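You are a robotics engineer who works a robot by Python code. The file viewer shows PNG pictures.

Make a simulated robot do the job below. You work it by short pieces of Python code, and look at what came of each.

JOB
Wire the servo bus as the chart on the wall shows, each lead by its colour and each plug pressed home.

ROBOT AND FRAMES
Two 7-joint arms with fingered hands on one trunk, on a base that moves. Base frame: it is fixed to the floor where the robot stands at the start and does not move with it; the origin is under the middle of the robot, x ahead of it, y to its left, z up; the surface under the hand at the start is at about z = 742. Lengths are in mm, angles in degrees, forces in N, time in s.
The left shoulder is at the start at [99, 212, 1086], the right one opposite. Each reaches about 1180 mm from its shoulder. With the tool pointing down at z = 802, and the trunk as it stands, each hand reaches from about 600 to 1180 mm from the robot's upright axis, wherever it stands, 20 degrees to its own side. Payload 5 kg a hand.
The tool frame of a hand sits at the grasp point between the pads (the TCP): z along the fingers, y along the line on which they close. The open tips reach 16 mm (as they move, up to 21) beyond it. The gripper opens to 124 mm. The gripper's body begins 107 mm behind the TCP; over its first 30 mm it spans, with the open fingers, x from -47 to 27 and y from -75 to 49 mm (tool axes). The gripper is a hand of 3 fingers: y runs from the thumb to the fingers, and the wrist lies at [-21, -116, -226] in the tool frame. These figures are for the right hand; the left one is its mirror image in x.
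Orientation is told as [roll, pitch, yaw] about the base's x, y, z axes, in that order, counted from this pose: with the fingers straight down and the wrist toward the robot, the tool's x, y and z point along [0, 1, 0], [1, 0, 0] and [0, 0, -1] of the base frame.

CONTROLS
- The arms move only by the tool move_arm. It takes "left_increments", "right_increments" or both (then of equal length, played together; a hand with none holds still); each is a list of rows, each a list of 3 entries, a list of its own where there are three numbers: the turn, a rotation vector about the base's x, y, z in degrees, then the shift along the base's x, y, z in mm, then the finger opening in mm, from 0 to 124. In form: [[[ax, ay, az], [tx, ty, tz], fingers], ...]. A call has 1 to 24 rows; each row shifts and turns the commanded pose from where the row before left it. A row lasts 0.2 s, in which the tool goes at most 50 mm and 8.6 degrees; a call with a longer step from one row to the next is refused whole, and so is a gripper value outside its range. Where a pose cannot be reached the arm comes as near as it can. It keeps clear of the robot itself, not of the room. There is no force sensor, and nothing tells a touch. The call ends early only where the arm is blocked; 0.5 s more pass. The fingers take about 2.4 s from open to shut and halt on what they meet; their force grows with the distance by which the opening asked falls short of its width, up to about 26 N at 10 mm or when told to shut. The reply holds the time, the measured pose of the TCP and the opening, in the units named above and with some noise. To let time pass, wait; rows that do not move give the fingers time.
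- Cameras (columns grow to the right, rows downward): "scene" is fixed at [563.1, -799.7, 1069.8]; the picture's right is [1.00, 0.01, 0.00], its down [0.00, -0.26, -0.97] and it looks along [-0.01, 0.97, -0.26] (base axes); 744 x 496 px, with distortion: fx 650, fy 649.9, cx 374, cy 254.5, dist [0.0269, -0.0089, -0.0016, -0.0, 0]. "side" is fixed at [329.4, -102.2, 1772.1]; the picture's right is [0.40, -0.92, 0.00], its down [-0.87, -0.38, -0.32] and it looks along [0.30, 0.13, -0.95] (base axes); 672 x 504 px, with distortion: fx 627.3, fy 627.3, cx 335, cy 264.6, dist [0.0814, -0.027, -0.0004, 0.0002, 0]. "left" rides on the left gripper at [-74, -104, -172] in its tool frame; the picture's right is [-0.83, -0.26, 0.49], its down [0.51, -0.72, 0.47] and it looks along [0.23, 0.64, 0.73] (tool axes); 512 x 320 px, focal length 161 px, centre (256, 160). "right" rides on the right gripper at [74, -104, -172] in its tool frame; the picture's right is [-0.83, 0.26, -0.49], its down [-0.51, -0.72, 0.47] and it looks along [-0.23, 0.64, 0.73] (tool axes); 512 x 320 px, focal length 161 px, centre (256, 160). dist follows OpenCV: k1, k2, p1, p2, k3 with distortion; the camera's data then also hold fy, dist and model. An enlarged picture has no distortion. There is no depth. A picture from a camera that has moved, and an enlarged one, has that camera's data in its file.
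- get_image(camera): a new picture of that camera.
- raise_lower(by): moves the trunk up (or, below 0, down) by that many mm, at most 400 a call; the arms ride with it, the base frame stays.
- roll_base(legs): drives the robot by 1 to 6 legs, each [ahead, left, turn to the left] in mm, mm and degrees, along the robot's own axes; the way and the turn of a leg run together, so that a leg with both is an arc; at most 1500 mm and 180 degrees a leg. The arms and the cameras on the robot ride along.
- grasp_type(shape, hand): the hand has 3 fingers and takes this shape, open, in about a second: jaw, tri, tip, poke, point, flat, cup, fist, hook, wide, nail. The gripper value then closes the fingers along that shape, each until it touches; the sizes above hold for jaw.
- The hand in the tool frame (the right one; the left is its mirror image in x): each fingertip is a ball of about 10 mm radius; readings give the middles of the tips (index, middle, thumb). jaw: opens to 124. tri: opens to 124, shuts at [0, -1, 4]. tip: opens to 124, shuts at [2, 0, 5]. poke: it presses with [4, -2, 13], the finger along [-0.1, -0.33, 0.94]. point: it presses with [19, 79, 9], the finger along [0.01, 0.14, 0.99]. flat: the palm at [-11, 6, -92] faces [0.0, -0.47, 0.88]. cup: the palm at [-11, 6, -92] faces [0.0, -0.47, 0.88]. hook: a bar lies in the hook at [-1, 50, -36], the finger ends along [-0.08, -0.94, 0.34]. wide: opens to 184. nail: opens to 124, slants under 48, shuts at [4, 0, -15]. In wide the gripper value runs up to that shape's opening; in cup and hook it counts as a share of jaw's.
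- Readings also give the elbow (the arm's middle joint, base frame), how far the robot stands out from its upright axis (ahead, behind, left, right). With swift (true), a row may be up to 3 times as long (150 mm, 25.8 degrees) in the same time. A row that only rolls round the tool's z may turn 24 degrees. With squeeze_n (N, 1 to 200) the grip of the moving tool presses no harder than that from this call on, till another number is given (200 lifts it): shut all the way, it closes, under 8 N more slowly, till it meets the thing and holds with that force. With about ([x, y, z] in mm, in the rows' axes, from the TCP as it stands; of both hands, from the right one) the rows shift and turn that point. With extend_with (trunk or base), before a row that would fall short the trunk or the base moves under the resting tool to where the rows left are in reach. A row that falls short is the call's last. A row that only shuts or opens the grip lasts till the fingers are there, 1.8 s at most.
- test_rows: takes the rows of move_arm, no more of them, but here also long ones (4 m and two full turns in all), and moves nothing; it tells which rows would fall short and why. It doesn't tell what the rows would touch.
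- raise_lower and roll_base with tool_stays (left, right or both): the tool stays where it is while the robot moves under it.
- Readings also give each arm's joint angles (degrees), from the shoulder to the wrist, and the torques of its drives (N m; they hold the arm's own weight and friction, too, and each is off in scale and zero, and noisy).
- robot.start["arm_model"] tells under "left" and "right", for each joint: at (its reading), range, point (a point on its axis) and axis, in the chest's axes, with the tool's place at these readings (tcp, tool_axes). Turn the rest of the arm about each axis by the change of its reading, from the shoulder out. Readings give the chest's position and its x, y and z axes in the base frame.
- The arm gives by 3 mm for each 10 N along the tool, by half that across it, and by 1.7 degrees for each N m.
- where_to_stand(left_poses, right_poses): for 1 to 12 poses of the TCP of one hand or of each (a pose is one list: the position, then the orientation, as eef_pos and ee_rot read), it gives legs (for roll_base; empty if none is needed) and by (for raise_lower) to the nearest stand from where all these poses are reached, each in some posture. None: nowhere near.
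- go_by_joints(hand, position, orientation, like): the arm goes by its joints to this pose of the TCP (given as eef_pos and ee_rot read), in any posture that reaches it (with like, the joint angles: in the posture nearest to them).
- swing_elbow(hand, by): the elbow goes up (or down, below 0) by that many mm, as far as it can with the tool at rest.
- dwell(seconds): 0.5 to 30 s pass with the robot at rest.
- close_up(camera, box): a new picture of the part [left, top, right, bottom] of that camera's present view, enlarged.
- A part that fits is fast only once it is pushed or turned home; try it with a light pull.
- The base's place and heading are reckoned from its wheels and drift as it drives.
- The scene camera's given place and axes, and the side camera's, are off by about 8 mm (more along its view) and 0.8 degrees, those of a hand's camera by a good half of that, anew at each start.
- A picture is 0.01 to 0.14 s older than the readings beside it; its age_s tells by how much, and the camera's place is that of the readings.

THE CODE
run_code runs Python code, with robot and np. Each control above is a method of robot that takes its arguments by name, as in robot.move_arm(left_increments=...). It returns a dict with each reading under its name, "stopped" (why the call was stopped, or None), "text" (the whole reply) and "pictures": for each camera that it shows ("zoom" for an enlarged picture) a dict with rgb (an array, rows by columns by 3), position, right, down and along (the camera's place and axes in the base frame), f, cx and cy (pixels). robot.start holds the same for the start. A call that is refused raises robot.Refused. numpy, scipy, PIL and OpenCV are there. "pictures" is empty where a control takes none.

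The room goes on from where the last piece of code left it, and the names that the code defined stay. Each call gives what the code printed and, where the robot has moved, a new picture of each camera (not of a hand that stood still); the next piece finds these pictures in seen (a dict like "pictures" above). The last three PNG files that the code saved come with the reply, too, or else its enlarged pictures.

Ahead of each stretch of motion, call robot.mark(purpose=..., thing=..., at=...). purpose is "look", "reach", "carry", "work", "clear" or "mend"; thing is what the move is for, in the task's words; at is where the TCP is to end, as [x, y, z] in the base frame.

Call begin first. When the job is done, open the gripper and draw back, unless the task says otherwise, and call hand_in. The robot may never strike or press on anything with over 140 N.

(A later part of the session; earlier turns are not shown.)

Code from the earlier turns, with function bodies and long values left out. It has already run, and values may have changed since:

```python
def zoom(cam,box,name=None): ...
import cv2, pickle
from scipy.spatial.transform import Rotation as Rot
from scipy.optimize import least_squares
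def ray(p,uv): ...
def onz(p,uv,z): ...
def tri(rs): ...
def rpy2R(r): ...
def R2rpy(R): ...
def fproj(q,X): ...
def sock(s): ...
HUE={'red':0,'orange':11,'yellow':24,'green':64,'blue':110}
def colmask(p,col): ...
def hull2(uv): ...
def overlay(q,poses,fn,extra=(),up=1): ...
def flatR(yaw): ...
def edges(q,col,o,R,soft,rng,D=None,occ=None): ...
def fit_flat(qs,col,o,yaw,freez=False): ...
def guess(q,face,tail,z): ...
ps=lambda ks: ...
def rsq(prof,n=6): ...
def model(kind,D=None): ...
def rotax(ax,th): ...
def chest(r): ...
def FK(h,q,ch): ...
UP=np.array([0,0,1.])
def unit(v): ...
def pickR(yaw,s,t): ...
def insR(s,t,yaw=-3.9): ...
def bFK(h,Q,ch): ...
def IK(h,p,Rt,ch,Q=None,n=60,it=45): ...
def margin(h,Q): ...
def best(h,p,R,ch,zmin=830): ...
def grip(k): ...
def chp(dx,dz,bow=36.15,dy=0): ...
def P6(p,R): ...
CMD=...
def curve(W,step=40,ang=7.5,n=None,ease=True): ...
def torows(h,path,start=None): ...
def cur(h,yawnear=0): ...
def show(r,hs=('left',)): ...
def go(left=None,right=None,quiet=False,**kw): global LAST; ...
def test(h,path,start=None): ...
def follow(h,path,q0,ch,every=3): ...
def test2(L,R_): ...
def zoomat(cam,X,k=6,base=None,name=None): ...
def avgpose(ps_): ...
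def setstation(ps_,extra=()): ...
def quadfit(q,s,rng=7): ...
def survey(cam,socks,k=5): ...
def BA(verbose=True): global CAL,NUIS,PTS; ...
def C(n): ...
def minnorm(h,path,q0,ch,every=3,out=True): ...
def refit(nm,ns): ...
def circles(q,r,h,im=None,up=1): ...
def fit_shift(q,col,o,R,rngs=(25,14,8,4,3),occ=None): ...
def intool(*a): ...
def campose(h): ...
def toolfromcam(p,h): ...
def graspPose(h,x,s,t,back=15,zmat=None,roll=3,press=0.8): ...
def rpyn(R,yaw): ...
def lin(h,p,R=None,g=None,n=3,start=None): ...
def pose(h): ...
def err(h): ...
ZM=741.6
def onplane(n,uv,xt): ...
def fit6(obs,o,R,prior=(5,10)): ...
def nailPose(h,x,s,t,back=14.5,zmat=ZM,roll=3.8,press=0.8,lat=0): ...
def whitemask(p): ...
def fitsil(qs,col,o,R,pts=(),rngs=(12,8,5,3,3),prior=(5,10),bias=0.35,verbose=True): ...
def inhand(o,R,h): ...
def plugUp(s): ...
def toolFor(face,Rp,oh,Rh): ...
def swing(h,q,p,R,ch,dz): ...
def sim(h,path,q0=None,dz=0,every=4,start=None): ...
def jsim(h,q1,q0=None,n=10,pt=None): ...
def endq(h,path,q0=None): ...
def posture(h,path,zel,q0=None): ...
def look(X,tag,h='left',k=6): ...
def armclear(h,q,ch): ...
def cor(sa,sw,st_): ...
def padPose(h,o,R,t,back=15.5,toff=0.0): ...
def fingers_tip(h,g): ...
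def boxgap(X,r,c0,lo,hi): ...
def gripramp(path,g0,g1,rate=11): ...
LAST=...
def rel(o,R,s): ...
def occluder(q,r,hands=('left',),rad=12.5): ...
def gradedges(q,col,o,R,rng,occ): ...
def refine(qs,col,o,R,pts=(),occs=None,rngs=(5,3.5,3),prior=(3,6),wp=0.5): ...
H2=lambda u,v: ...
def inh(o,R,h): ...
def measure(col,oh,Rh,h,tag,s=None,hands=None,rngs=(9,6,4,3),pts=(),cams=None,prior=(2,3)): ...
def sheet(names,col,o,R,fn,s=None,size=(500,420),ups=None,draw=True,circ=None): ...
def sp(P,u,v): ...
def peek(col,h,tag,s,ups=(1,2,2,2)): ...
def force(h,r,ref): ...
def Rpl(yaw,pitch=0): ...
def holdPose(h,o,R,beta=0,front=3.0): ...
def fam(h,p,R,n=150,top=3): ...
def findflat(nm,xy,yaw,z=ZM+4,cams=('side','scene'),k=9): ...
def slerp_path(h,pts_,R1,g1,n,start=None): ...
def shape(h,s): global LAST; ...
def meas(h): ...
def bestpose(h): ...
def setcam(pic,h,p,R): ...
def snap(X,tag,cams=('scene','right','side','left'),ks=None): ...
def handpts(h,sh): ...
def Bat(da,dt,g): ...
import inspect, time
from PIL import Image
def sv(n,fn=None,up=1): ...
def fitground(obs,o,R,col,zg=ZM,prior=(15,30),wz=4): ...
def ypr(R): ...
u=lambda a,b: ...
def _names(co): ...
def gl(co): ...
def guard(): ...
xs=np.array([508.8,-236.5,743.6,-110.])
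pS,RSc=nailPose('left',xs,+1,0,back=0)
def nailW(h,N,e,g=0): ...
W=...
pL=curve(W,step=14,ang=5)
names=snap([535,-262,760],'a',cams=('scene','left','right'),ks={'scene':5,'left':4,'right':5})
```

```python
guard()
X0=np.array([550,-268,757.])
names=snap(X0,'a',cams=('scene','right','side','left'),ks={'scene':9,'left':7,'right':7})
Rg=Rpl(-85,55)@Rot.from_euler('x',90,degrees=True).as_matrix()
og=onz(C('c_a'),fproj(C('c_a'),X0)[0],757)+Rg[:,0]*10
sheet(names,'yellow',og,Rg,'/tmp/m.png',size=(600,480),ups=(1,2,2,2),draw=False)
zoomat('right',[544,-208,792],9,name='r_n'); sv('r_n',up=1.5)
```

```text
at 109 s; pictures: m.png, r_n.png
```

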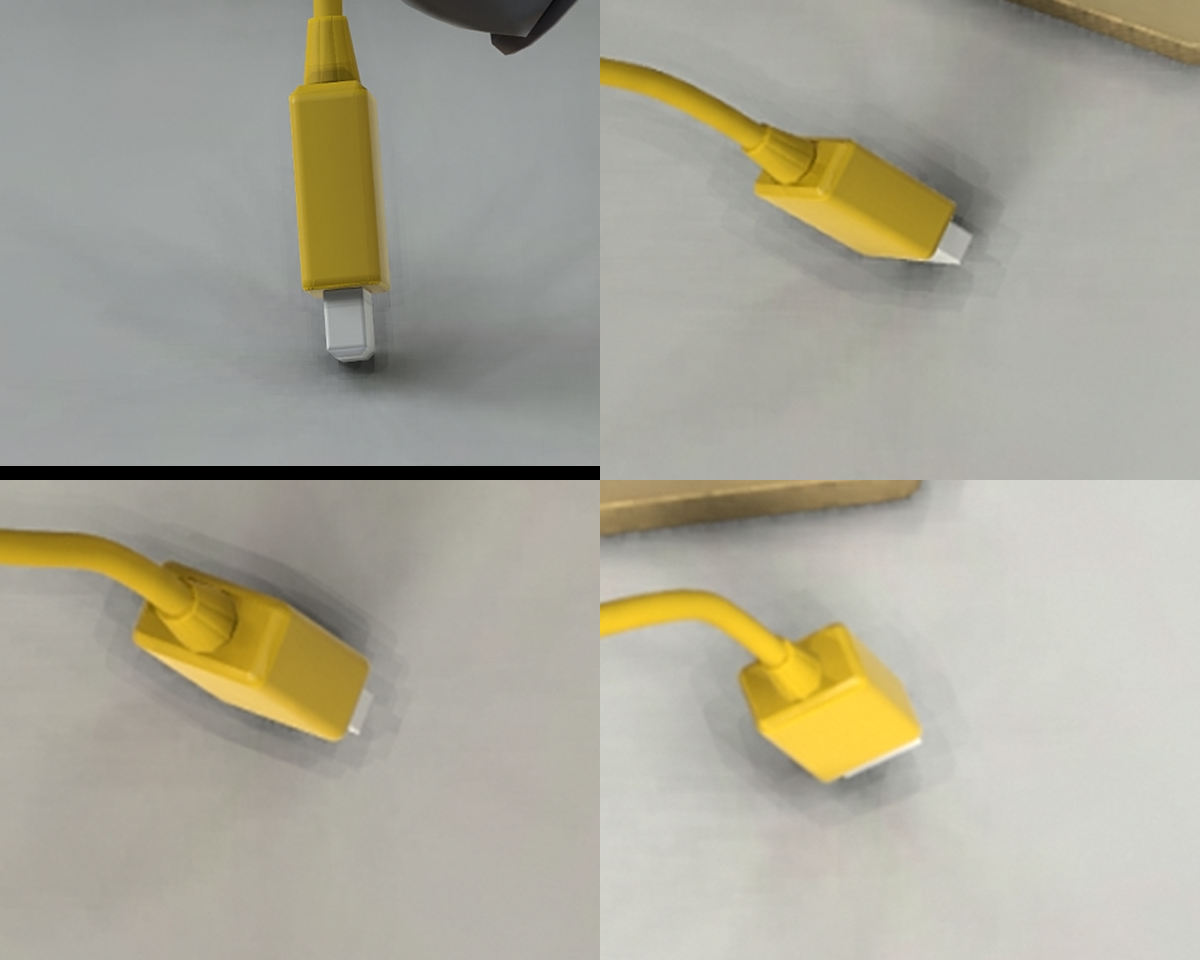

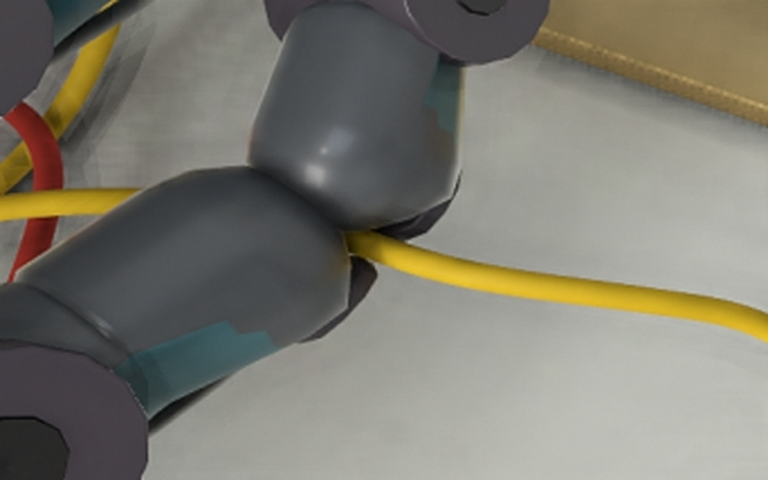

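```python
obs=[sp(cor(-1,1,1),291,97),sp(cor(-1,1,-1),369,92),sp(cor(1,1,1),303,291),sp(cor(1,1,-1),381,284),
sp(cor(-1,-1,1),756,188),sp(cor(-1,1,1),822,195),sp(cor(-1,1,-1),850,140),sp(cor(1,1,1),931,259),sp(cor(1,1,-1),955,205),sp(cor(1,-1,1),866,256),
sp(cor(-1,-1,1),134,637),sp(cor(-1,1,1),255,680),sp(cor(-1,1,-1),284,604),sp(cor(-1,-1,-1),168,563),sp(cor(1,1,1),340,741),sp(cor(1,1,-1),368,660),
sp(cor(-1,-1,1),762,733),sp(cor(-1,1,1),862,683),sp(cor(-1,1,-1),841,624),sp(cor(-1,-1,-1),741,672),sp(cor(1,-1,1),828,781),sp(cor(1,1,1),921,733)]
o,R,res=fit6(obs,og,Rg,(20,30)); print(o,ypr(R),res.round(0))
o2,R2,res=fit6(obs[:4]+obs[10:16],og,Rg,(20,30)); print(o2,ypr(R2),res.round(0))
print('lowest',(o+np.vstack(model('yellow'))@R.T)[:,2].min(),(o2+np.vstack(model('yellow'))@R2.T)[:,2].min())
sheet(names,'yellow',o2,R2,'/tmp/m.png',size=(600,480),ups=(1,2,2,2))
```

```text
[ 554.58 -268.25  748.12] [-81.4  54.7 100.5] [ 0. -1. -7. -2.  1.  5. -5.  6.  1.  1.  2. -1.  2. -1.  2. -0.  3.  0.  2. -1. -4.  1. -4.  1. -4. -0. -6. -0. -4. -1. -3.  1.  1. -3.  1. -3. -1. -3. -0.
 -2.  0. -1.  1. -0.]
[ 554.8  -268.78  748.63] [-81.4  54.7 100.8] [ 2. -3. -5. -4.  3.  4. -3.  5.  0.  0.  0.  0.  0. -0. -2. -1.  0. -1.  1.  1.]
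lowest 740.6101375797109 741.1251181180553
at 109 s; pictures: m.png
```

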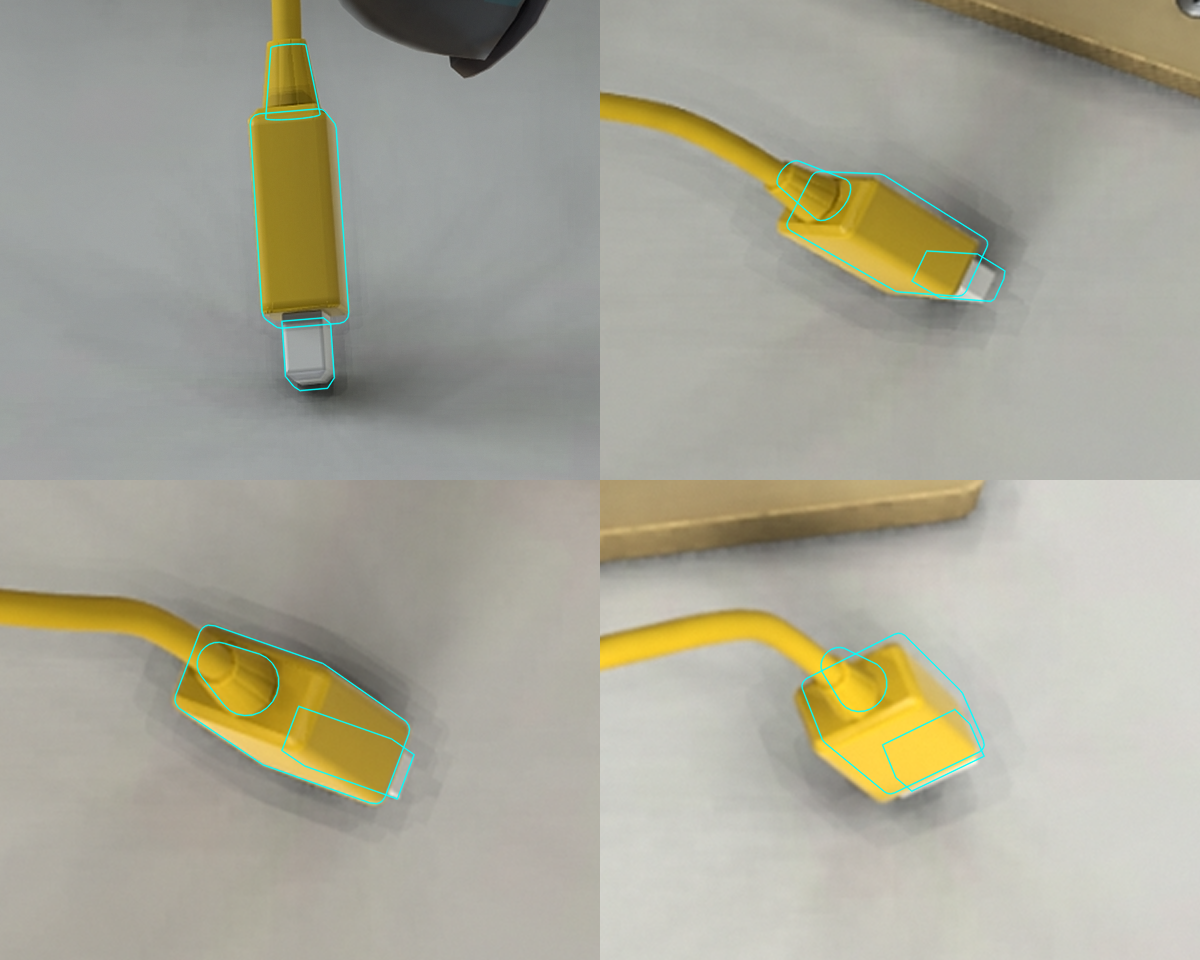

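```python
def handcaps(h,p,R,sh='tip',g=21):
    m=np.array([1 if h=='right' else -1,1,1.]); e=(g-21)/2
    if sh=='tip': F=[((1.8,18.5+e,4.8),(3,29+e,-14),10),((3,29+e,-14),(5,48+.7*e,-36),13),((5,48+.7*e,-36),(8,42,-85),14),((0,-21-e,3),(0,-35-e,-22),11),((0,-35-e,-22),(2,-42-.5*e,-62),14.5)]
    else: e=g/2; F=[((5,7+e,-13),(5,27+e,-15),10.5),((5,27+e,-15),(6,48+.7*e,-38),13),((6,48+.7*e,-38),(8,42,-85),14),((3,-10-e,-16),(2,-34-e,-23),11),((2,-34-e,-23),(2,-42-.5*e,-62),14.5)]
    F+=[((-17,42,-88),(-16,48,-36),14),((-16,48,-36),(-14,15,-38),13),((-14,15,-38),(-13,-5,-57),10),((2,-42,-62),(5,-42,-100),22),((-6,28,-100),(-15,-55,-145),27),((-21,-78,-170),(-21,-90,-188),42),((-21,-116,-226),(-21,-116,-227),62),((77,-112,-181),(77,-112,-182),23),((10,-92,-185),(70,-110,-182),8)]
    return [(p+R@(np.array(a)*m),p+R@(np.array(b)*m),r_) for a,b,r_ in F]
CAPN='idx3 idx2 idx1 th2 th1 mid1 mid2 mid3 thenar palm flange wrist cam bracket'.split()
def capspts(Cs):
    P=[];r_=[];I=[]
    for i,(a,b,rr) in enumerate(Cs):
        n_=max(2,int(np.linalg.norm(b-a)/5)+1); P+=list(np.linspace(a,b,n_)); r_+=[rr]*n_; I+=[i]*n_
    return np.array(P),np.array(r_),np.array(I)
def handgap(CA,CB,top=2):
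    P,r1,I=capspts(CA); Q,r2,J=capspts(CB); D=np.linalg.norm(P[:,None]-Q[None],axis=2)-r1[:,None]-r2[None]
    out=sorted((D[I==i][:,J==j].min(),CAPN[i],CAPN[j]) for i in range(len(CA)) for j in range(len(CB)))
    return [(round(d_),a,b) for d_,a,b in out[:top]]
def drawcaps(q,Cs,im,up):
    P,r1,I=capspts(Cs); mk=np.zeros(im.shape[:2],np.uint8)
    for X_,rr in zip(P,r1):
        d_=(X_-q['position'])@q['along']
        if d_>60: uv=fproj(q,X_)[0]*up; cv2.circle(mk,(int(uv[0]),int(uv[1])),int(rr*q['f']/d_*up),255,-1)
    cs_,_=cv2.findContours(mk,cv2.RETR_LIST,cv2.CHAIN_APPROX_NONE); cv2.drawContours(im,cs_,-1,(255,0,255),1); return im
zoom('scene',[0,0,560,496],'c_b'); zoom('side',[300,300,672,504],'s_b')
for n_ in ['c_b','s_b']:
    q=C(n_); im=np.array(Image.fromarray(q['rgb']).resize((q['rgb'].shape[1]*2,q['rgb'].shape[0]*2),Image.LANCZOS))
    im=drawcaps(q,handcaps('right',*CMD['right'][:2],'tip',22),im,2)
    if n_=='s_b': im=drawcaps(q,handcaps('left',*CMD['left'][:2],'nail',0),im,2)
    Image.fromarray(im).save(f'/tmp/{n_}.png')
```

```text
at 109 s; pictures: c_b.png, s_b.png
```

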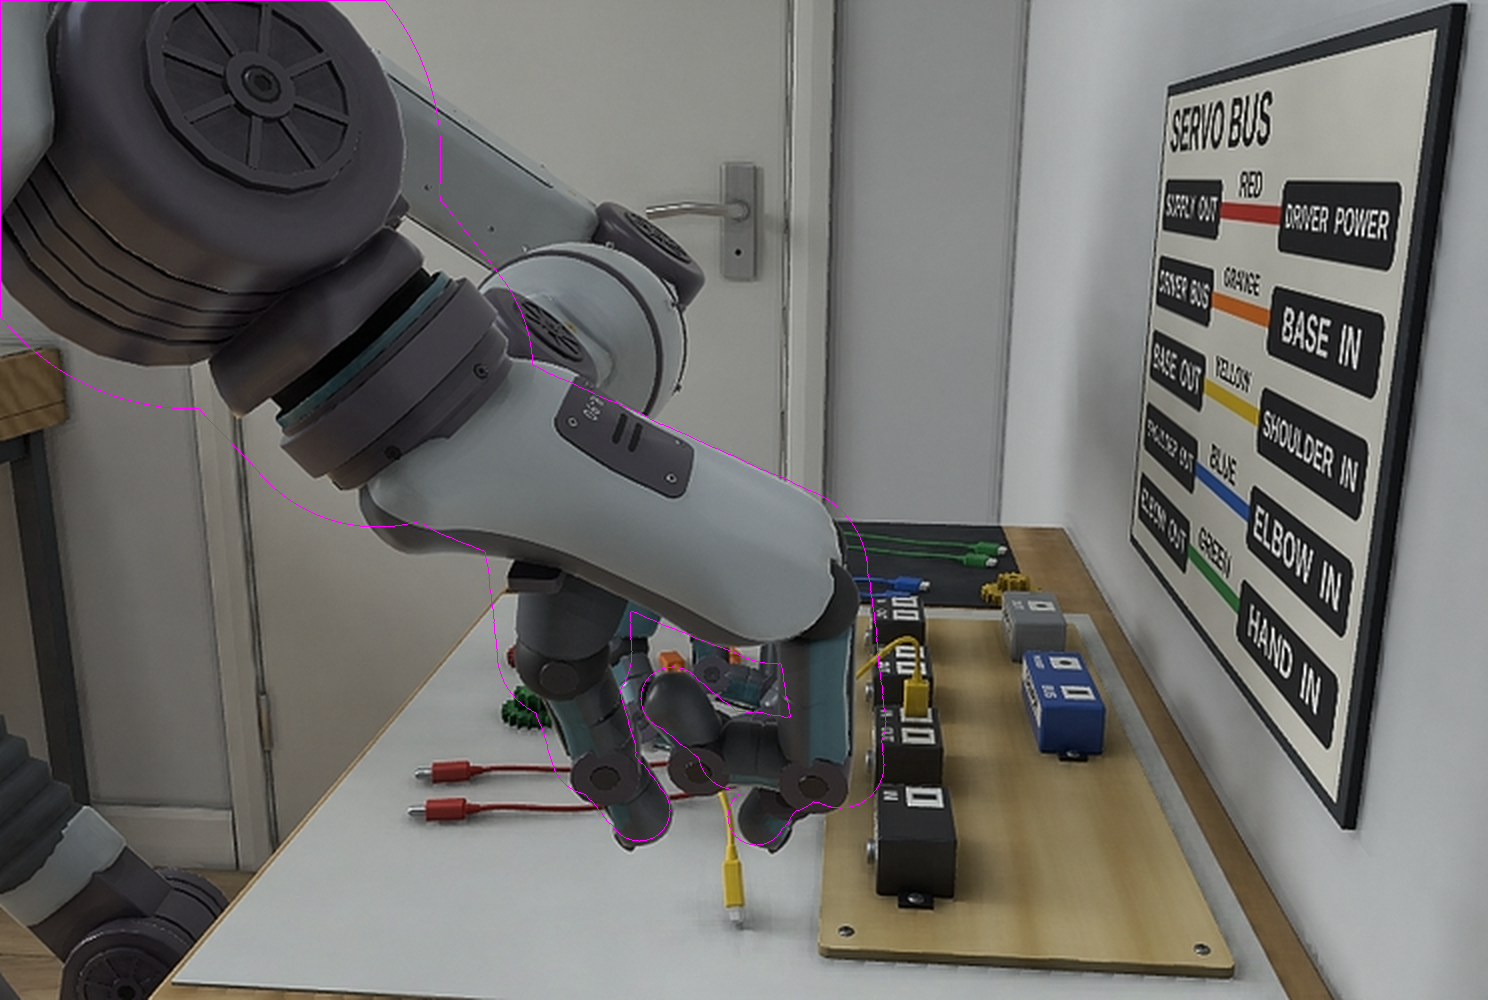

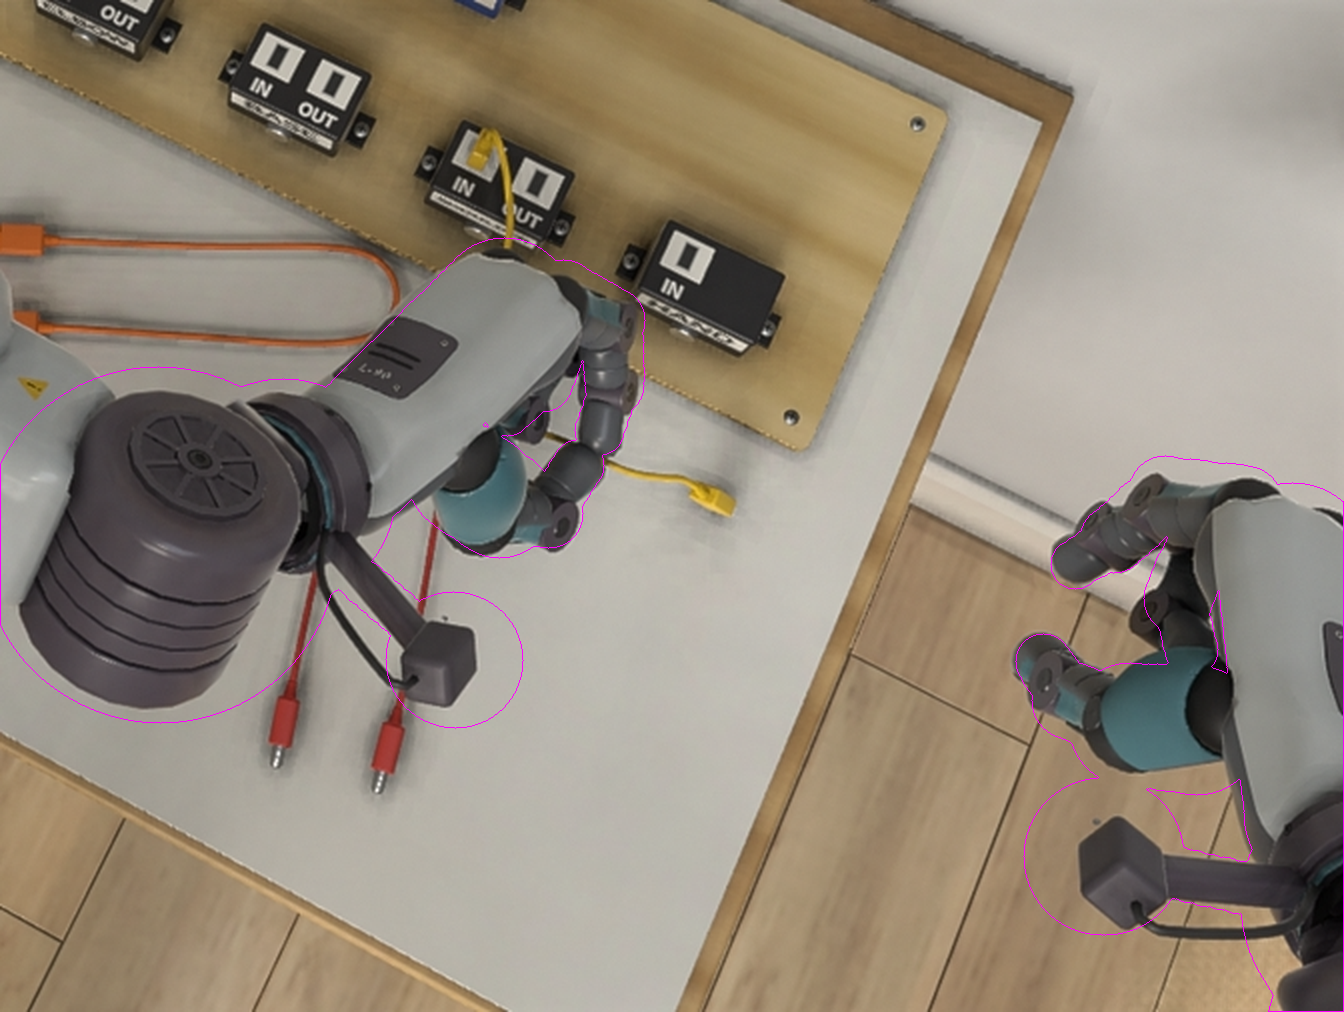

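```python
guard()
_src=inspect.getsource(handcaps).replace('((77,-112,-181),(77,-112,-182),23)','((78,-114,-183),(78,-114,-184),17)'); exec(_src)
Rx=lambda d:Rot.from_euler('x',d,degrees=True).as_matrix()
oY,RY=(o+o2)/2+UP*0.3,R2
CB=handcaps('left',*CMD['left'][:2],'nail',0)
ch=chest(LAST)
for dl in(0,-10,-20):
  for t in(55,60,65,70):
    p,Rt_=padPose('right',oY,RY@Rx(-90+dl),t); print(dl,t,p.round(0),R2rpy(Rt_).round(0),handgap(handcaps('right',p,Rt_),CB))
for t in(60,70):
  p,Rt_=padPose('right',oY,RY@Rx(-90),t); oh,Rh=(oY-p)@Rt_,Rt_.T@RY
  for s_ in(1,-1):
    pp,RR=toolFor(sock('BO')+UP*20,plugUp(s_),oh,Rh); P,r1,I=capspts(handcaps('right',pp,RR))
    print(t,s_,pp.round(0),R2rpy(RR).round(0),'wall',(824+0.068*P[:,1]-P[:,0]-r1).min().round()); fam('right',pp,RR)
```

```text
0 55 [ 553. -260.  766.] [ 0. -6. -0.] [(6, 'cam', 'cam'), (13, 'cam', 'bracket')]
0 60 [ 553. -260.  766.] [-5. -6. -0.] [(9, 'cam', 'cam'), (12, 'cam', 'bracket')]
0 65 [ 553. -260.  766.] [-10.  -6.  -0.] [(-3, 'wrist', 'cam'), (12, 'cam', 'flange')]
0 70 [ 553. -259.  766.] [-15.  -6.  -0.] [(-23, 'wrist', 'cam'), (-7, 'wrist', 'bracket')]
-10 55 [ 554. -260.  766.] [-0. -0.  8.] [(7, 'cam', 'cam'), (18, 'cam', 'bracket')]
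-10 60 [ 554. -260.  766.] [-5. -0.  8.] [(2, 'cam', 'cam'), (10, 'cam', 'bracket')]
-10 65 [ 554. -260.  766.] [-10.  -0.   8.] [(7, 'cam', 'cam'), (9, 'cam', 'bracket')]
-10 70 [ 554. -259.  766.] [-15.  -0.   8.] [(-6, 'wrist', 'cam'), (10, 'wrist', 'bracket')]
-20 55 [ 554. -260.  766.] [ 0.  5. 16.] [(19, 'cam', 'cam'), (21, 'idx1', 'idx2')]
-20 60 [ 554. -260.  766.] [-5.  5. 16.] [(6, 'cam', 'cam'), (16, 'idx1', 'idx2')]
-20 65 [ 554. -259.  766.] [-10.   5.  16.] [(1, 'cam', 'cam'), (9, 'cam', 'bracket')]
-20 70 [ 554. -259.  766.] [-15.   5.  16.] [(3, 'idx1', 'idx1'), (4, 'idx1', 'idx2')]
60 1 [659. -43. 817.] [30.  0. 86.] wall -32.0
    41 [ 98.  35. -87.  81. 123. -70. -43.] [ 461. -458. 1095.] [ 782. -167. 1001.]
    37 [ 112.   33. -110.   81.  -40.   61.  128.] [ 487. -447. 1177.] [ 782. -167. 1001.]
60 -1 [653. -43. 817.] [ 30.   0. -94.] wall 154.0
    17 [ 127.    9. -130.  110.   70.  -95. -152.] [ 547. -262. 1282.] [ 530.   81. 1001.]
    16 [ 124.   11. -127.  110. -112.   99.   26.] [ 547. -278. 1260.] [ 530.   81. 1001.]
70 1 [659. -43. 817.] [20.  0. 86.] wall 3.0
    48 [ 99.  38. -88.  89. 115. -63. -42.] [ 449. -481. 1106.] [ 748. -165. 1022.]
    35 [105.  38. -96.  89. -59.  59. 136.] [ 459. -480. 1137.] [ 748. -165. 1022.]
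70 -1 [654. -43. 817.] [ 20.   0. -94.] wall 139.0
    0 [ 142.   -5. -147.  106.   94.  -69. -161.] [ 517. -148. 1399.] [ 565.   79. 1022.]
    17 [ 124.   13. -124.  107. -105.   97.   16.] [ 544. -293. 1262.] [ 565.   79. 1022.]
at 109 s; pictures: none, as the robot has not moved
```

```python
guard()
res_=[]
pA,RA=padPose('right',oY,RY@Rx(-95),70); CA=handcaps('right',pA,RA); CA2=handcaps('right',pA+np.array([0,-12,25.]),RA)
for ro in(-35,-45,-55):
  for pi_ in(-30,-15,0,15,30):
    for ya in(-30,-15,0,15):
        w=nailW('left',[544,-208,ZM+50],[ro,pi_,ya]); Cb=handcaps('left',w[:3],rpy2R(w[3:6]),'nail',0); P,r1,I=capspts(Cb)
        res_.append((handgap(CA,Cb,1)[0],ro,pi_,ya,round((P[:,2]-r1).min()-ZM),round((P[:,0]+r1).max())))
for x_ in sorted(res_,reverse=True)[:22]: print(x_)
```

```text
((23, 'thenar', 'th1'), -55, -30, 15, 23, 589)
((21, 'idx1', 'idx2'), -55, 0, 0, 38, 608)
((20, 'idx1', 'idx2'), -55, -30, 0, 23, 600)
((19, 'thenar', 'th1'), -45, -30, 15, 30, 586)
((19, 'thenar', 'th1'), -55, 15, 0, 25, 613)
((18, 'wrist', 'cam'), -45, 0, 0, 44, 608)
((18, 'thenar', 'th1'), -55, 30, 0, 13, 620)
((17, 'thenar', 'th1'), -55, -15, 15, 36, 594)
((17, 'idx2', 'idx2'), -55, 30, -15, 13, 640)
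((17, 'idx1', 'idx1'), -45, -30, 0, 30, 597)
((16, 'thenar', 'th1'), -45, 30, 0, 19, 627)
((16, 'thenar', 'th1'), -45, 15, 0, 31, 616)
((16, 'cam', 'cam'), -55, -15, 0, 36, 605)
((15, 'idx1', 'idx2'), -45, 30, -15, 19, 644)
((14, 'idx1', 'idx2'), -55, 15, -15, 25, 632)
((13, 'thenar', 'th1'), -35, 30, 0, 24, 633)
((12, 'wrist', 'cam'), -35, 15, 0, 37, 618)
((12, 'palm', 'idx1'), -35, -30, 0, 32, 594)
((12, 'idx1', 'idx2'), -55, 0, -15, 38, 621)
((11, 'thenar', 'th1'), -55, 30, 15, 13, 603)
((11, 'thenar', 'th1'), -55, 15, 15, 25, 603)
((11, 'idx1', 'idx2'), -45, 15, -15, 31, 633)
at 109 s; pictures: none, as the robot has not moved
```

```python
guard()
wB=nailW('left',[543,-207,ZM+56],[-50,-2,0])
pL=curve([cur('left',0),wB],step=14,ang=4)
hovA=np.array([553,-290,815.])
pR=curve([cur('right',0),[*hovA,0,-3,4,20]],step=22,ang=4)
print(len(pL),len(pR),test2(pL,pR)); sim('left',pL); sim('right',pR)
print(handgap(handcaps('right',*pR[-1][:2]),handcaps('left',*pL[-1][:2],'nail',0)))
```

```text
5 6 every row is in reach
left fingertips at the last pose, as now bent (base frame): [[550.0, -200.0, 806.0], [540.0, -146.0, 827.0], [534.0, -197.0, 805.0]]
right fingertips at the last pose, as now bent (base frame): [[575.0, -286.0, 809.0], [546.0, -304.0, 871.0], [532.0, -291.0, 809.0]]
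0 [ 546. -207.  787.] [ 82.  26. -93. 120.   4. -65. 118.] elb [431. 389. 966.] wr [420. -54. 946.] (66, 326)
4 [ 545. -207.  792.] [ 76.  30. -90. 120.  -3. -52. 126.] elb [395. 420. 943.] wr [425. -21. 916.] (36, 340)
worst (table, wall, joint) [ 36. 326.  24.]
0 [ 546. -374.  853.] [ 110.   92. -107.  131.   45.  -39.   68.] elb [  91. -691. 1218.] wr [ 424. -441. 1066.] (255, 322)
4 [ 552. -298.  819.] [ 107.   79. -109.  135.   26.  -53.   77.] elb [ 194. -674. 1195.] wr [ 428. -332. 1038.] (225, 326)
5 [ 553. -290.  815.] [ 106.   77. -109.  135.   24.  -55.   78.] elb [ 207. -671. 1192.] wr [ 427. -320. 1034.] (221, 327)
worst (table, wall, joint) [221. 322.   9.]
[(64, 'idx2', 'idx2'), (65, 'idx3', 'idx2')]
at 109 s; pictures: scene, side
```

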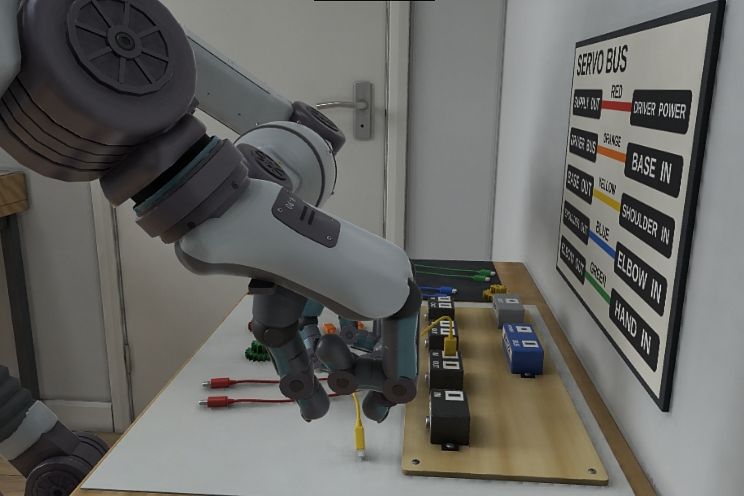

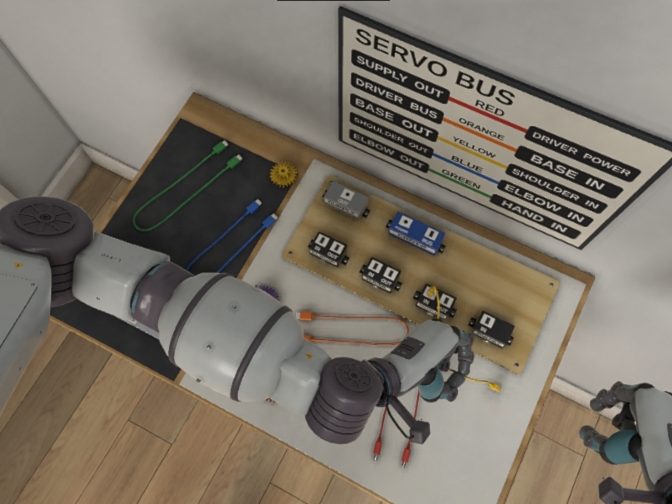

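```python
guard()
robot.mark(purpose='reach',thing='yellow plug',at=hovA.tolist())
r=go(left=pL,right=pR)
X0=oY-RY[:,0]*9+UP*4
names=snap(X0,'a',cams=('scene','right','side','left'),ks={'scene':9,'left':7,'right':7})
sheet(names,'yellow',oY,RY,'/tmp/m.png',size=(600,480),ups=(1,2,2,2))
```

```text
left t 110.6 [ 544.5 -207.2  793.4] [-50.2, -2.3, 0.1] err [-0.2   0.23  1.46] [-0.2  -0.3   0.09] w 0.0 [[-5.7, 6.3, -13.3], [12.2, -3.3, -68.5], [-3.4, -9.9, -16.2]]
   q [76.5, 30.2, -90.7, 119.8, -4.2, -51.8, 126.7] elbow [396.9, 424.4, 948.4] tq [27.77, -1.68, 16.27, 6.88, -1.23, 0.3, -0.61]
right t 110.6 [ 551.6 -290.   814.9] [0.4, -3.2, 4.1] err [-1.4  0.  -0.1] [ 0.41 -0.17  0.12] w 17.9 [[1.9, 19.5, 5.3], [-13.6, -5.2, -57.0], [0.1, -20.7, 3.8]]
   q [107.4, 77.2, -110.5, 135.1, 23.6, -55.0, 78.7] elbow [211.2, -674.6, 1196.0] tq [19.39, 5.02, 12.73, 7.74, -0.85, 0.13, 0.09]
at 111 s; pictures: scene, right, left, side, m.png
```

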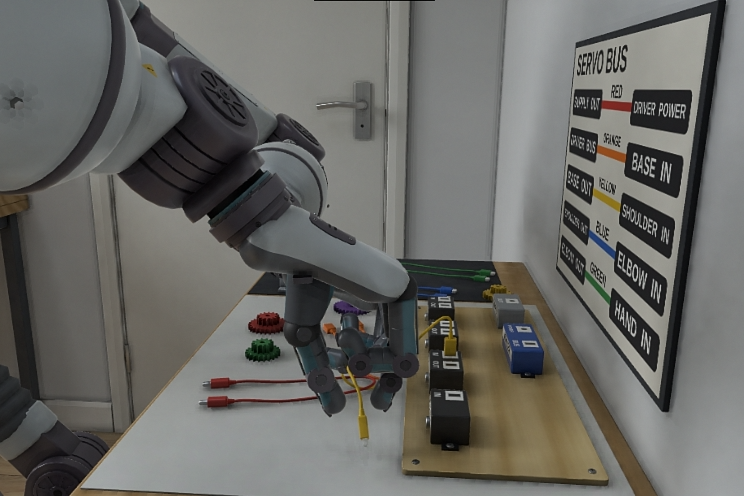

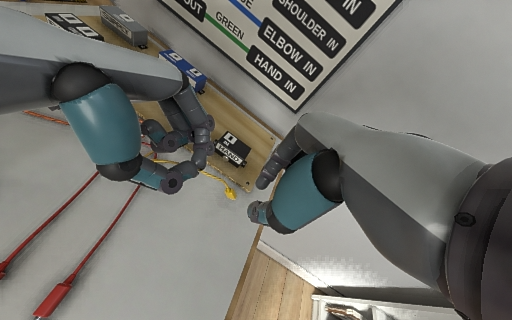

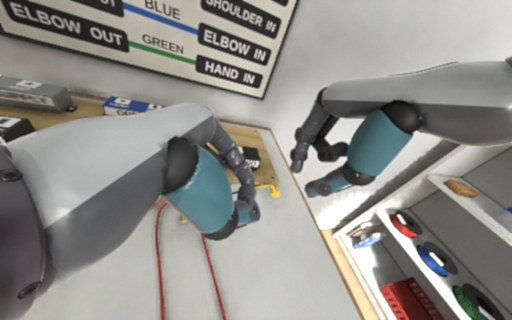

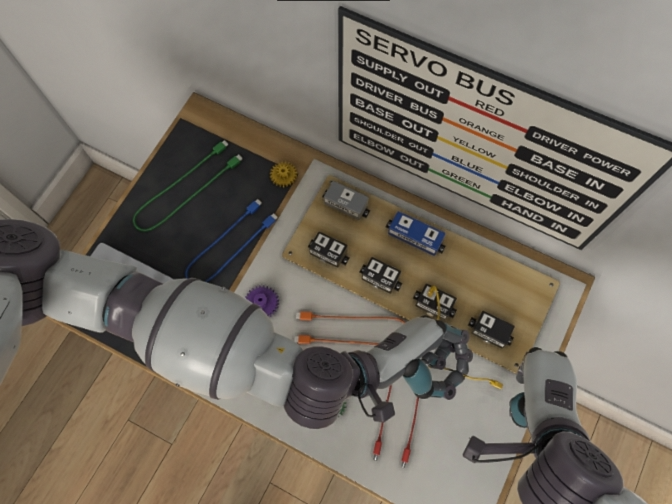

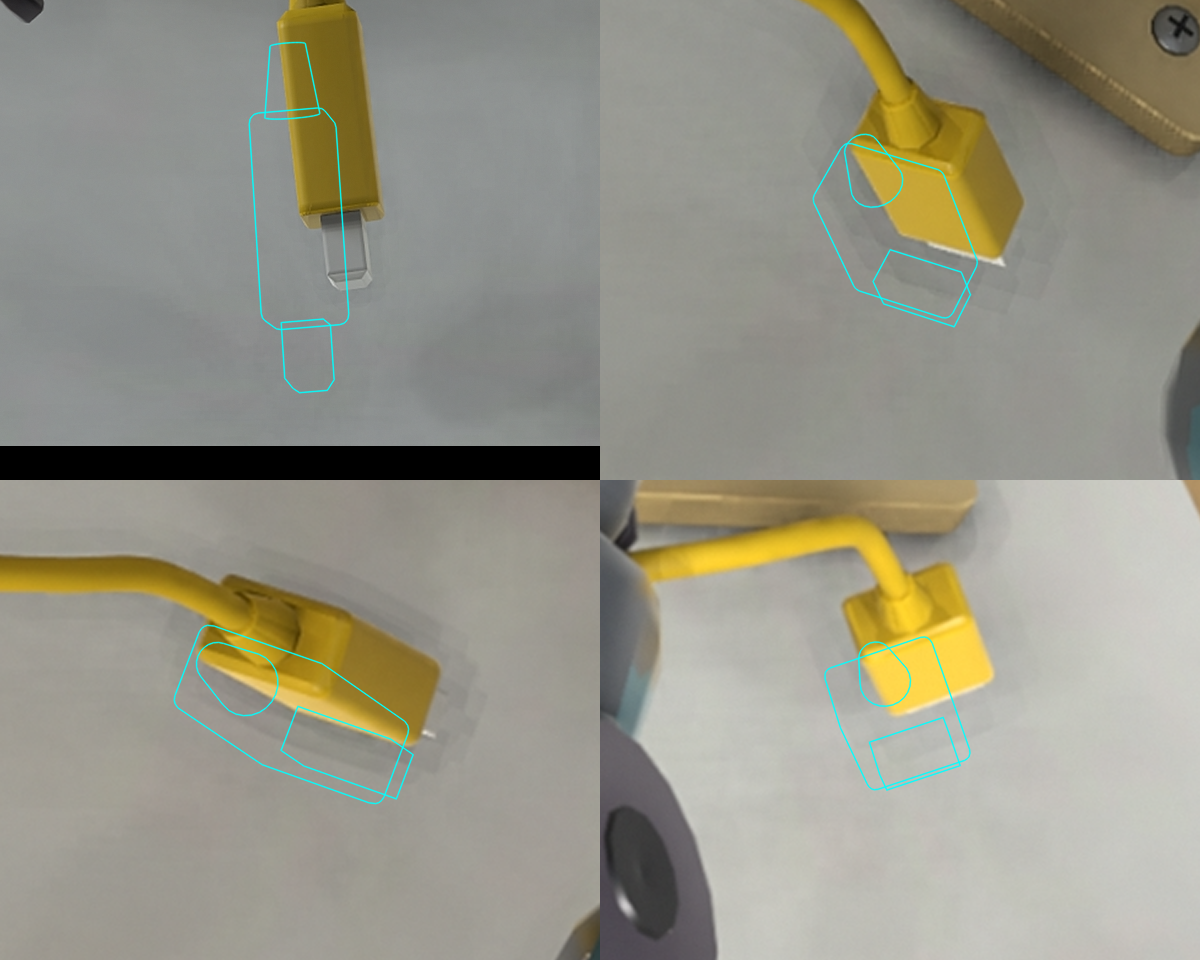

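```python
guard()
from scipy.spatial import ConvexHull
def cmask(q,col):
    hsv=cv2.cvtColor(q['rgb'],cv2.COLOR_RGB2HSV).astype(float)
    dh=np.abs((hsv[...,0]-HUE[col]+90)%180-90); tol={'red':8,'orange':7,'yellow':8,'green':22,'blue':12}[col]
    m=((dh<tol)&(hsv[...,1]>{'yellow':135,'orange':125,'red':120}.get(col,105))&(hsv[...,2]>35)).astype(np.uint8)
    return m
def blob(q,col,X):
    s_=q['f']/((X-q['position'])@q['along']); disk=lambda d_:cv2.getStructuringElement(cv2.MORPH_ELLIPSE,(int(d_*s_)|1,)*2)
    m=cv2.morphologyEx(cmask(q,col),cv2.MORPH_CLOSE,disk(1.2)); op=cv2.morphologyEx(m,cv2.MORPH_OPEN,disk(6.0))
    n_,lab,st,cen=cv2.connectedComponentsWithStats(op)
    if n_<2: return None
    j=1+np.argmin(np.linalg.norm(cen[1:]-fproj(q,X)[0],axis=1)); near=cv2.dilate((lab==j).astype(np.uint8),disk(2.2))
    cs_,_=cv2.findContours(m,cv2.RETR_EXTERNAL,cv2.CHAIN_APPROX_NONE); P=np.vstack([c_[:,0] for c_ in cs_])
    P=P[(near[P[:,1],P[:,0]]>0)&(P[:,0]>1)&(P[:,1]>1)&(P[:,0]<m.shape[1]-2)&(P[:,1]<m.shape[0]-2)]
    return P[::max(1,len(P)//70)].astype(float),cen[j],s_
def sdhull(uv,P):
    E=ConvexHull(uv).equations; return (P@E[:,:2].T+E[:,2]).max(1)
def autofit(names,col,X,Rs,sig=None,occ=(),o0=None,prior=(30,60),quiet=False):
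    """outline fit of the body; each picture may be shifted by sig mm"""
    V=[]
    for n_ in names:
        q=C(n_); b=blob(q,col,X)
        if b is None: continue
        P=b[0]
        if occ:
            Pc,rc,_=capspts(occ); keep=[]
            for uv in P:
                o_,d_=ray(q,uv); al=(Pc-o_)@d_; keep.append(not((np.linalg.norm(np.cross(Pc-o_,d_),axis=1)<rc+1)&(al<(X-o_)@d_+4)&(al>60)).any())
            P=P[np.array(keep,bool)]
        if len(P)>8: V.append((q,P,b[1],b[2],(sig or {}).get(n_[0],{'c':.4,'s':.6}.get(n_[0],1.3)),n_))
    Ms=model(col); Xc=tri([ray(v[0],v[2]) for v in V])[0] if o0 is None else None; out=[]
    for Ri in Rs:
        c0=Xc if o0 is None else o0-Ri[:,0]*10
        def PR(x_): Rr=Rot.from_rotvec(np.radians(x_[3:6])).as_matrix()@Ri; return c0+x_[:3]+Rr[:,0]*10,Rr
        def f(x_):
            oo,Rr=PR(x_); r_=[]
            for i,(q,P,cen,s_,sg,_) in enumerate(V):
                sh=x_[6+2*i:8+2*i]*s_; d_=[sdhull(fproj(q,oo+M@Rr.T)+sh,P+0.0) for M in Ms]
                e=np.minimum(d_[0],d_[2])+.5; e=np.where((d_[1]<0.3*s_)&(e<0),0,e); r_.append(e/s_/0.25*0.45)
            return np.r_[np.concatenate(r_),x_[:3]/prior[0],x_[3:6]/prior[1],x_[6:]/np.repeat([v[4] for v in V],2)]
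        s1=least_squares(f,np.zeros(6+2*len(V)),loss='soft_l1',f_scale=.6,max_nfev=40); out.append((s1.cost,PR(s1.x),s1))
    out.sort(key=lambda z_:z_[0]); cst,(oo,Rr),s1=out[0]
    if not quiet: print('fit',oo.round(2),ypr(Rr),'cost',[round(z_[0],1) for z_ in out],'n',[(v[5],len(v[1])) for v in V],'shifts',s1.x[6:].round(1),'sd',np.sqrt(np.diag(np.linalg.inv(s1.jac.T@s1.jac)))[:6].round(1))
    return oo,Rr
t0=time.time(); oY,RY=autofit(names,'yellow',X0+UP*8,[RY,RY@Rx(60),RY@Rx(-60)]); print(time.time()-t0)
sheet(names,'yellow',oY,RY,'/tmp/m.png',size=(600,480),ups=(1,2,2,2))
```

```text
fit [ 558.32 -267.5   759.7 ] [-75.9  52.6 103.6] cost [np.float64(16.8), np.float64(300.9), np.float64(362.0)] n [('c_a', 75), ('r_a', 79), ('s_a', 71), ('l_a', 102)] shifts [-0.1 -0.2  0.3  0.6  0.  -0.1  0.2  0.4] sd [0.4 0.5 0.7 0.5 0.5 0.6]
4.247802257537842
at 111 s; pictures: m.png
```

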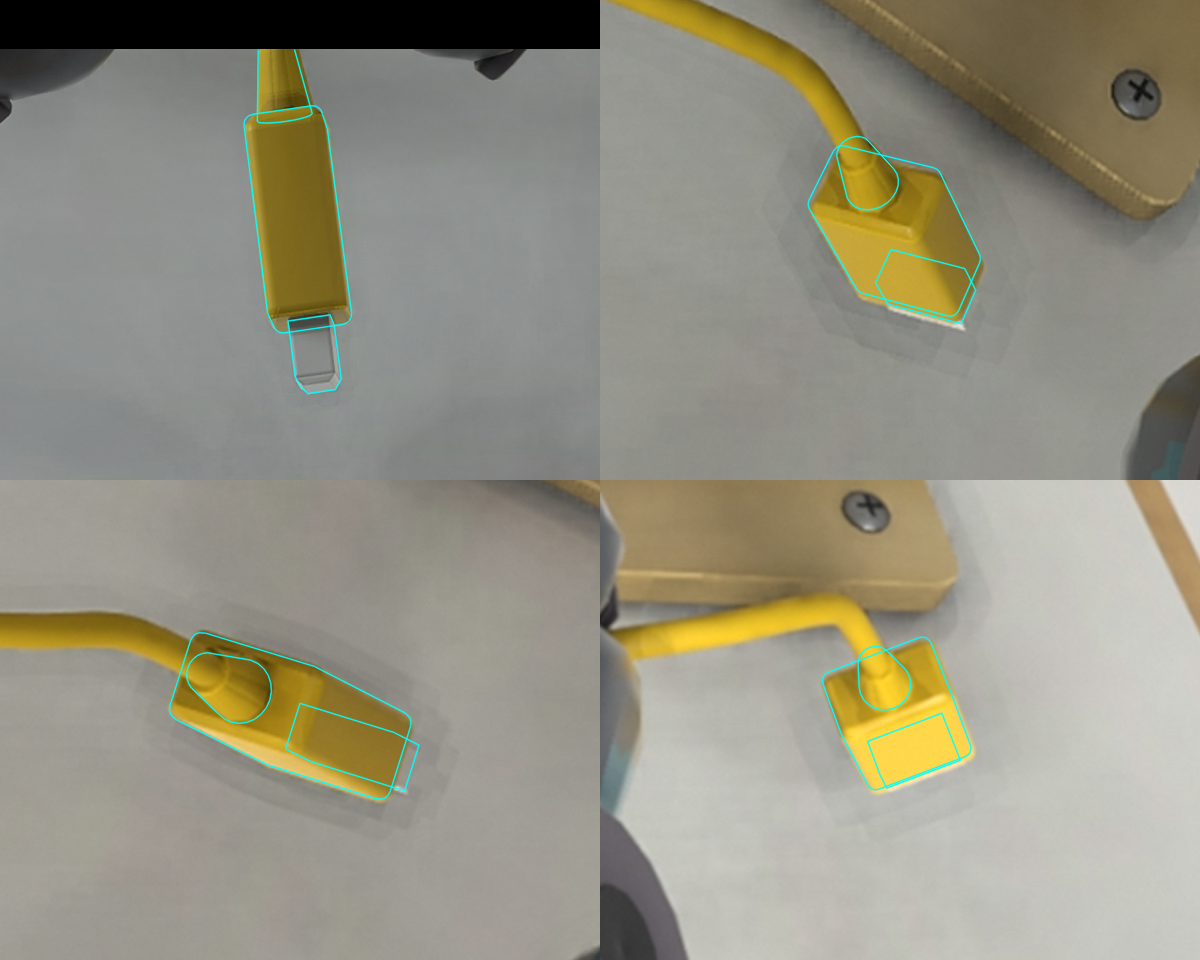

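```python
guard()
CB=handcaps('left',*CMD['left'][:2],'nail',0)
for dl in(0,-10,-20):
  for t in(70,74,78):
    p,Rt_=padPose('right',oY,RY@Rx(-90+dl),t); print(dl,t,p.round(0),R2rpy(Rt_).round(0),handgap(handcaps('right',p,Rt_),CB,3))
for t in(70,74,78):
    p,Rt_=padPose('right',oY,RY@Rx(-90),t); oh,Rh=(oY-p)@Rt_,Rt_.T@RY
    pp,RR=toolFor(sock('BO')+UP*20,plugUp(1),oh,Rh); P,r1,I=capspts(handcaps('right',pp,RR))
    print(t,pp.round(0),R2rpy(RR).round(0),'wall',(824+0.068*P[:,1]-P[:,0]-r1).min().round())
```

```text
0 70 [ 556. -258.  777.] [-17.  -8.   3.] [(18, 'thenar', 'th1'), (21, 'idx1', 'idx2'), (22, 'thenar', 'th2')]
0 74 [ 556. -258.  777.] [-21.  -8.   3.] [(12, 'wrist', 'cam'), (14, 'thenar', 'th1'), (17, 'thenar', 'th2')]
0 78 [ 556. -257.  777.] [-25.  -8.   3.] [(-3, 'wrist', 'cam'), (9, 'thenar', 'th1'), (12, 'wrist', 'bracket')]
-10 70 [ 556. -258.  777.] [-17.  -2.  11.] [(14, 'idx1', 'idx2'), (17, 'idx1', 'idx1'), (18, 'idx2', 'idx2')]
-10 74 [ 556. -257.  777.] [-21.  -2.  11.] [(10, 'idx1', 'idx2'), (12, 'idx1', 'idx1'), (15, 'idx1', 'idx3')]
-10 78 [ 556. -257.  777.] [-25.  -2.  11.] [(6, 'idx1', 'idx2'), (7, 'idx1', 'idx1'), (11, 'wrist', 'cam')]
-20 70 [ 557. -258.  777.] [-17.   4.  19.] [(7, 'idx1', 'idx2'), (9, 'idx1', 'idx1'), (12, 'idx1', 'idx3')]
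-20 74 [ 556. -257.  777.] [-21.   4.  19.] [(3, 'idx1', 'idx2'), (4, 'idx1', 'idx1'), (9, 'idx1', 'idx3')]
-20 78 [ 556. -257.  776.] [-25.   4.  19.] [(-2, 'idx1', 'idx2'), (-1, 'idx1', 'idx1'), (5, 'idx1', 'idx3')]
70 [659. -43. 817.] [20.  0. 86.] wall 3.0
74 [658. -43. 817.] [16.  0. 86.] wall 18.0
78 [658. -43. 818.] [12.  0. 86.] wall 33.0
at 111 s; pictures: none, as the robot has not moved
```

```python
guard()
pA,RA=padPose('right',oY,RY@Rx(-93),74); eA=R2rpy(RA)
pR=curve([cur('right',0),[*(pA+[1,-12,12]),*(eA+[5,1,0]),20],[*pA,*eA,20]],step=12,ang=5)
print(len(pR),test('right',pR),min(handgap(handcaps('right',p_,R_),CB,1) for p_,R_,g_ in pR))
robot.mark(purpose='reach',thing='yellow plug',at=pA.round().tolist())
r=go(right=pR)
names=snap(oY-RY[:,0]*10,'a',cams=('scene','right','side','left'),ks={'scene':9,'left':7,'right':7})
sheet(names,'yellow',oY,RY,'/tmp/m.png',size=(600,480),ups=(1,2,2,2))
```

```text
6 every row is in reach
right fingertips at the last pose, as now bent (base frame): [[577.0, -256.0, 772.0], [544.0, -251.0, 833.0], [536.0, -261.0, 769.0]] [(15, 'idx1', 'idx2')]
right t 112.2 [ 556.4 -257.7  776. ] [-20.4, -6.6, 5.8] err [ 0.48 -0.21 -0.63] [ 0.51 -0.17  0.14] w 17.4 [[1.9, 19.5, 5.3], [-13.6, -5.2, -57.0], [0.1, -20.7, 3.8]]
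   q [102.1, 60.8, -113.9, 134.9, 8.9, -82.6, 81.9] elbow [322.7, -612.8, 1146.8] tq [24.13, 4.76, 12.09, 8.83, -1.23, -0.66, 0.1]
at 112 s; pictures: scene, right, side, m.png
```

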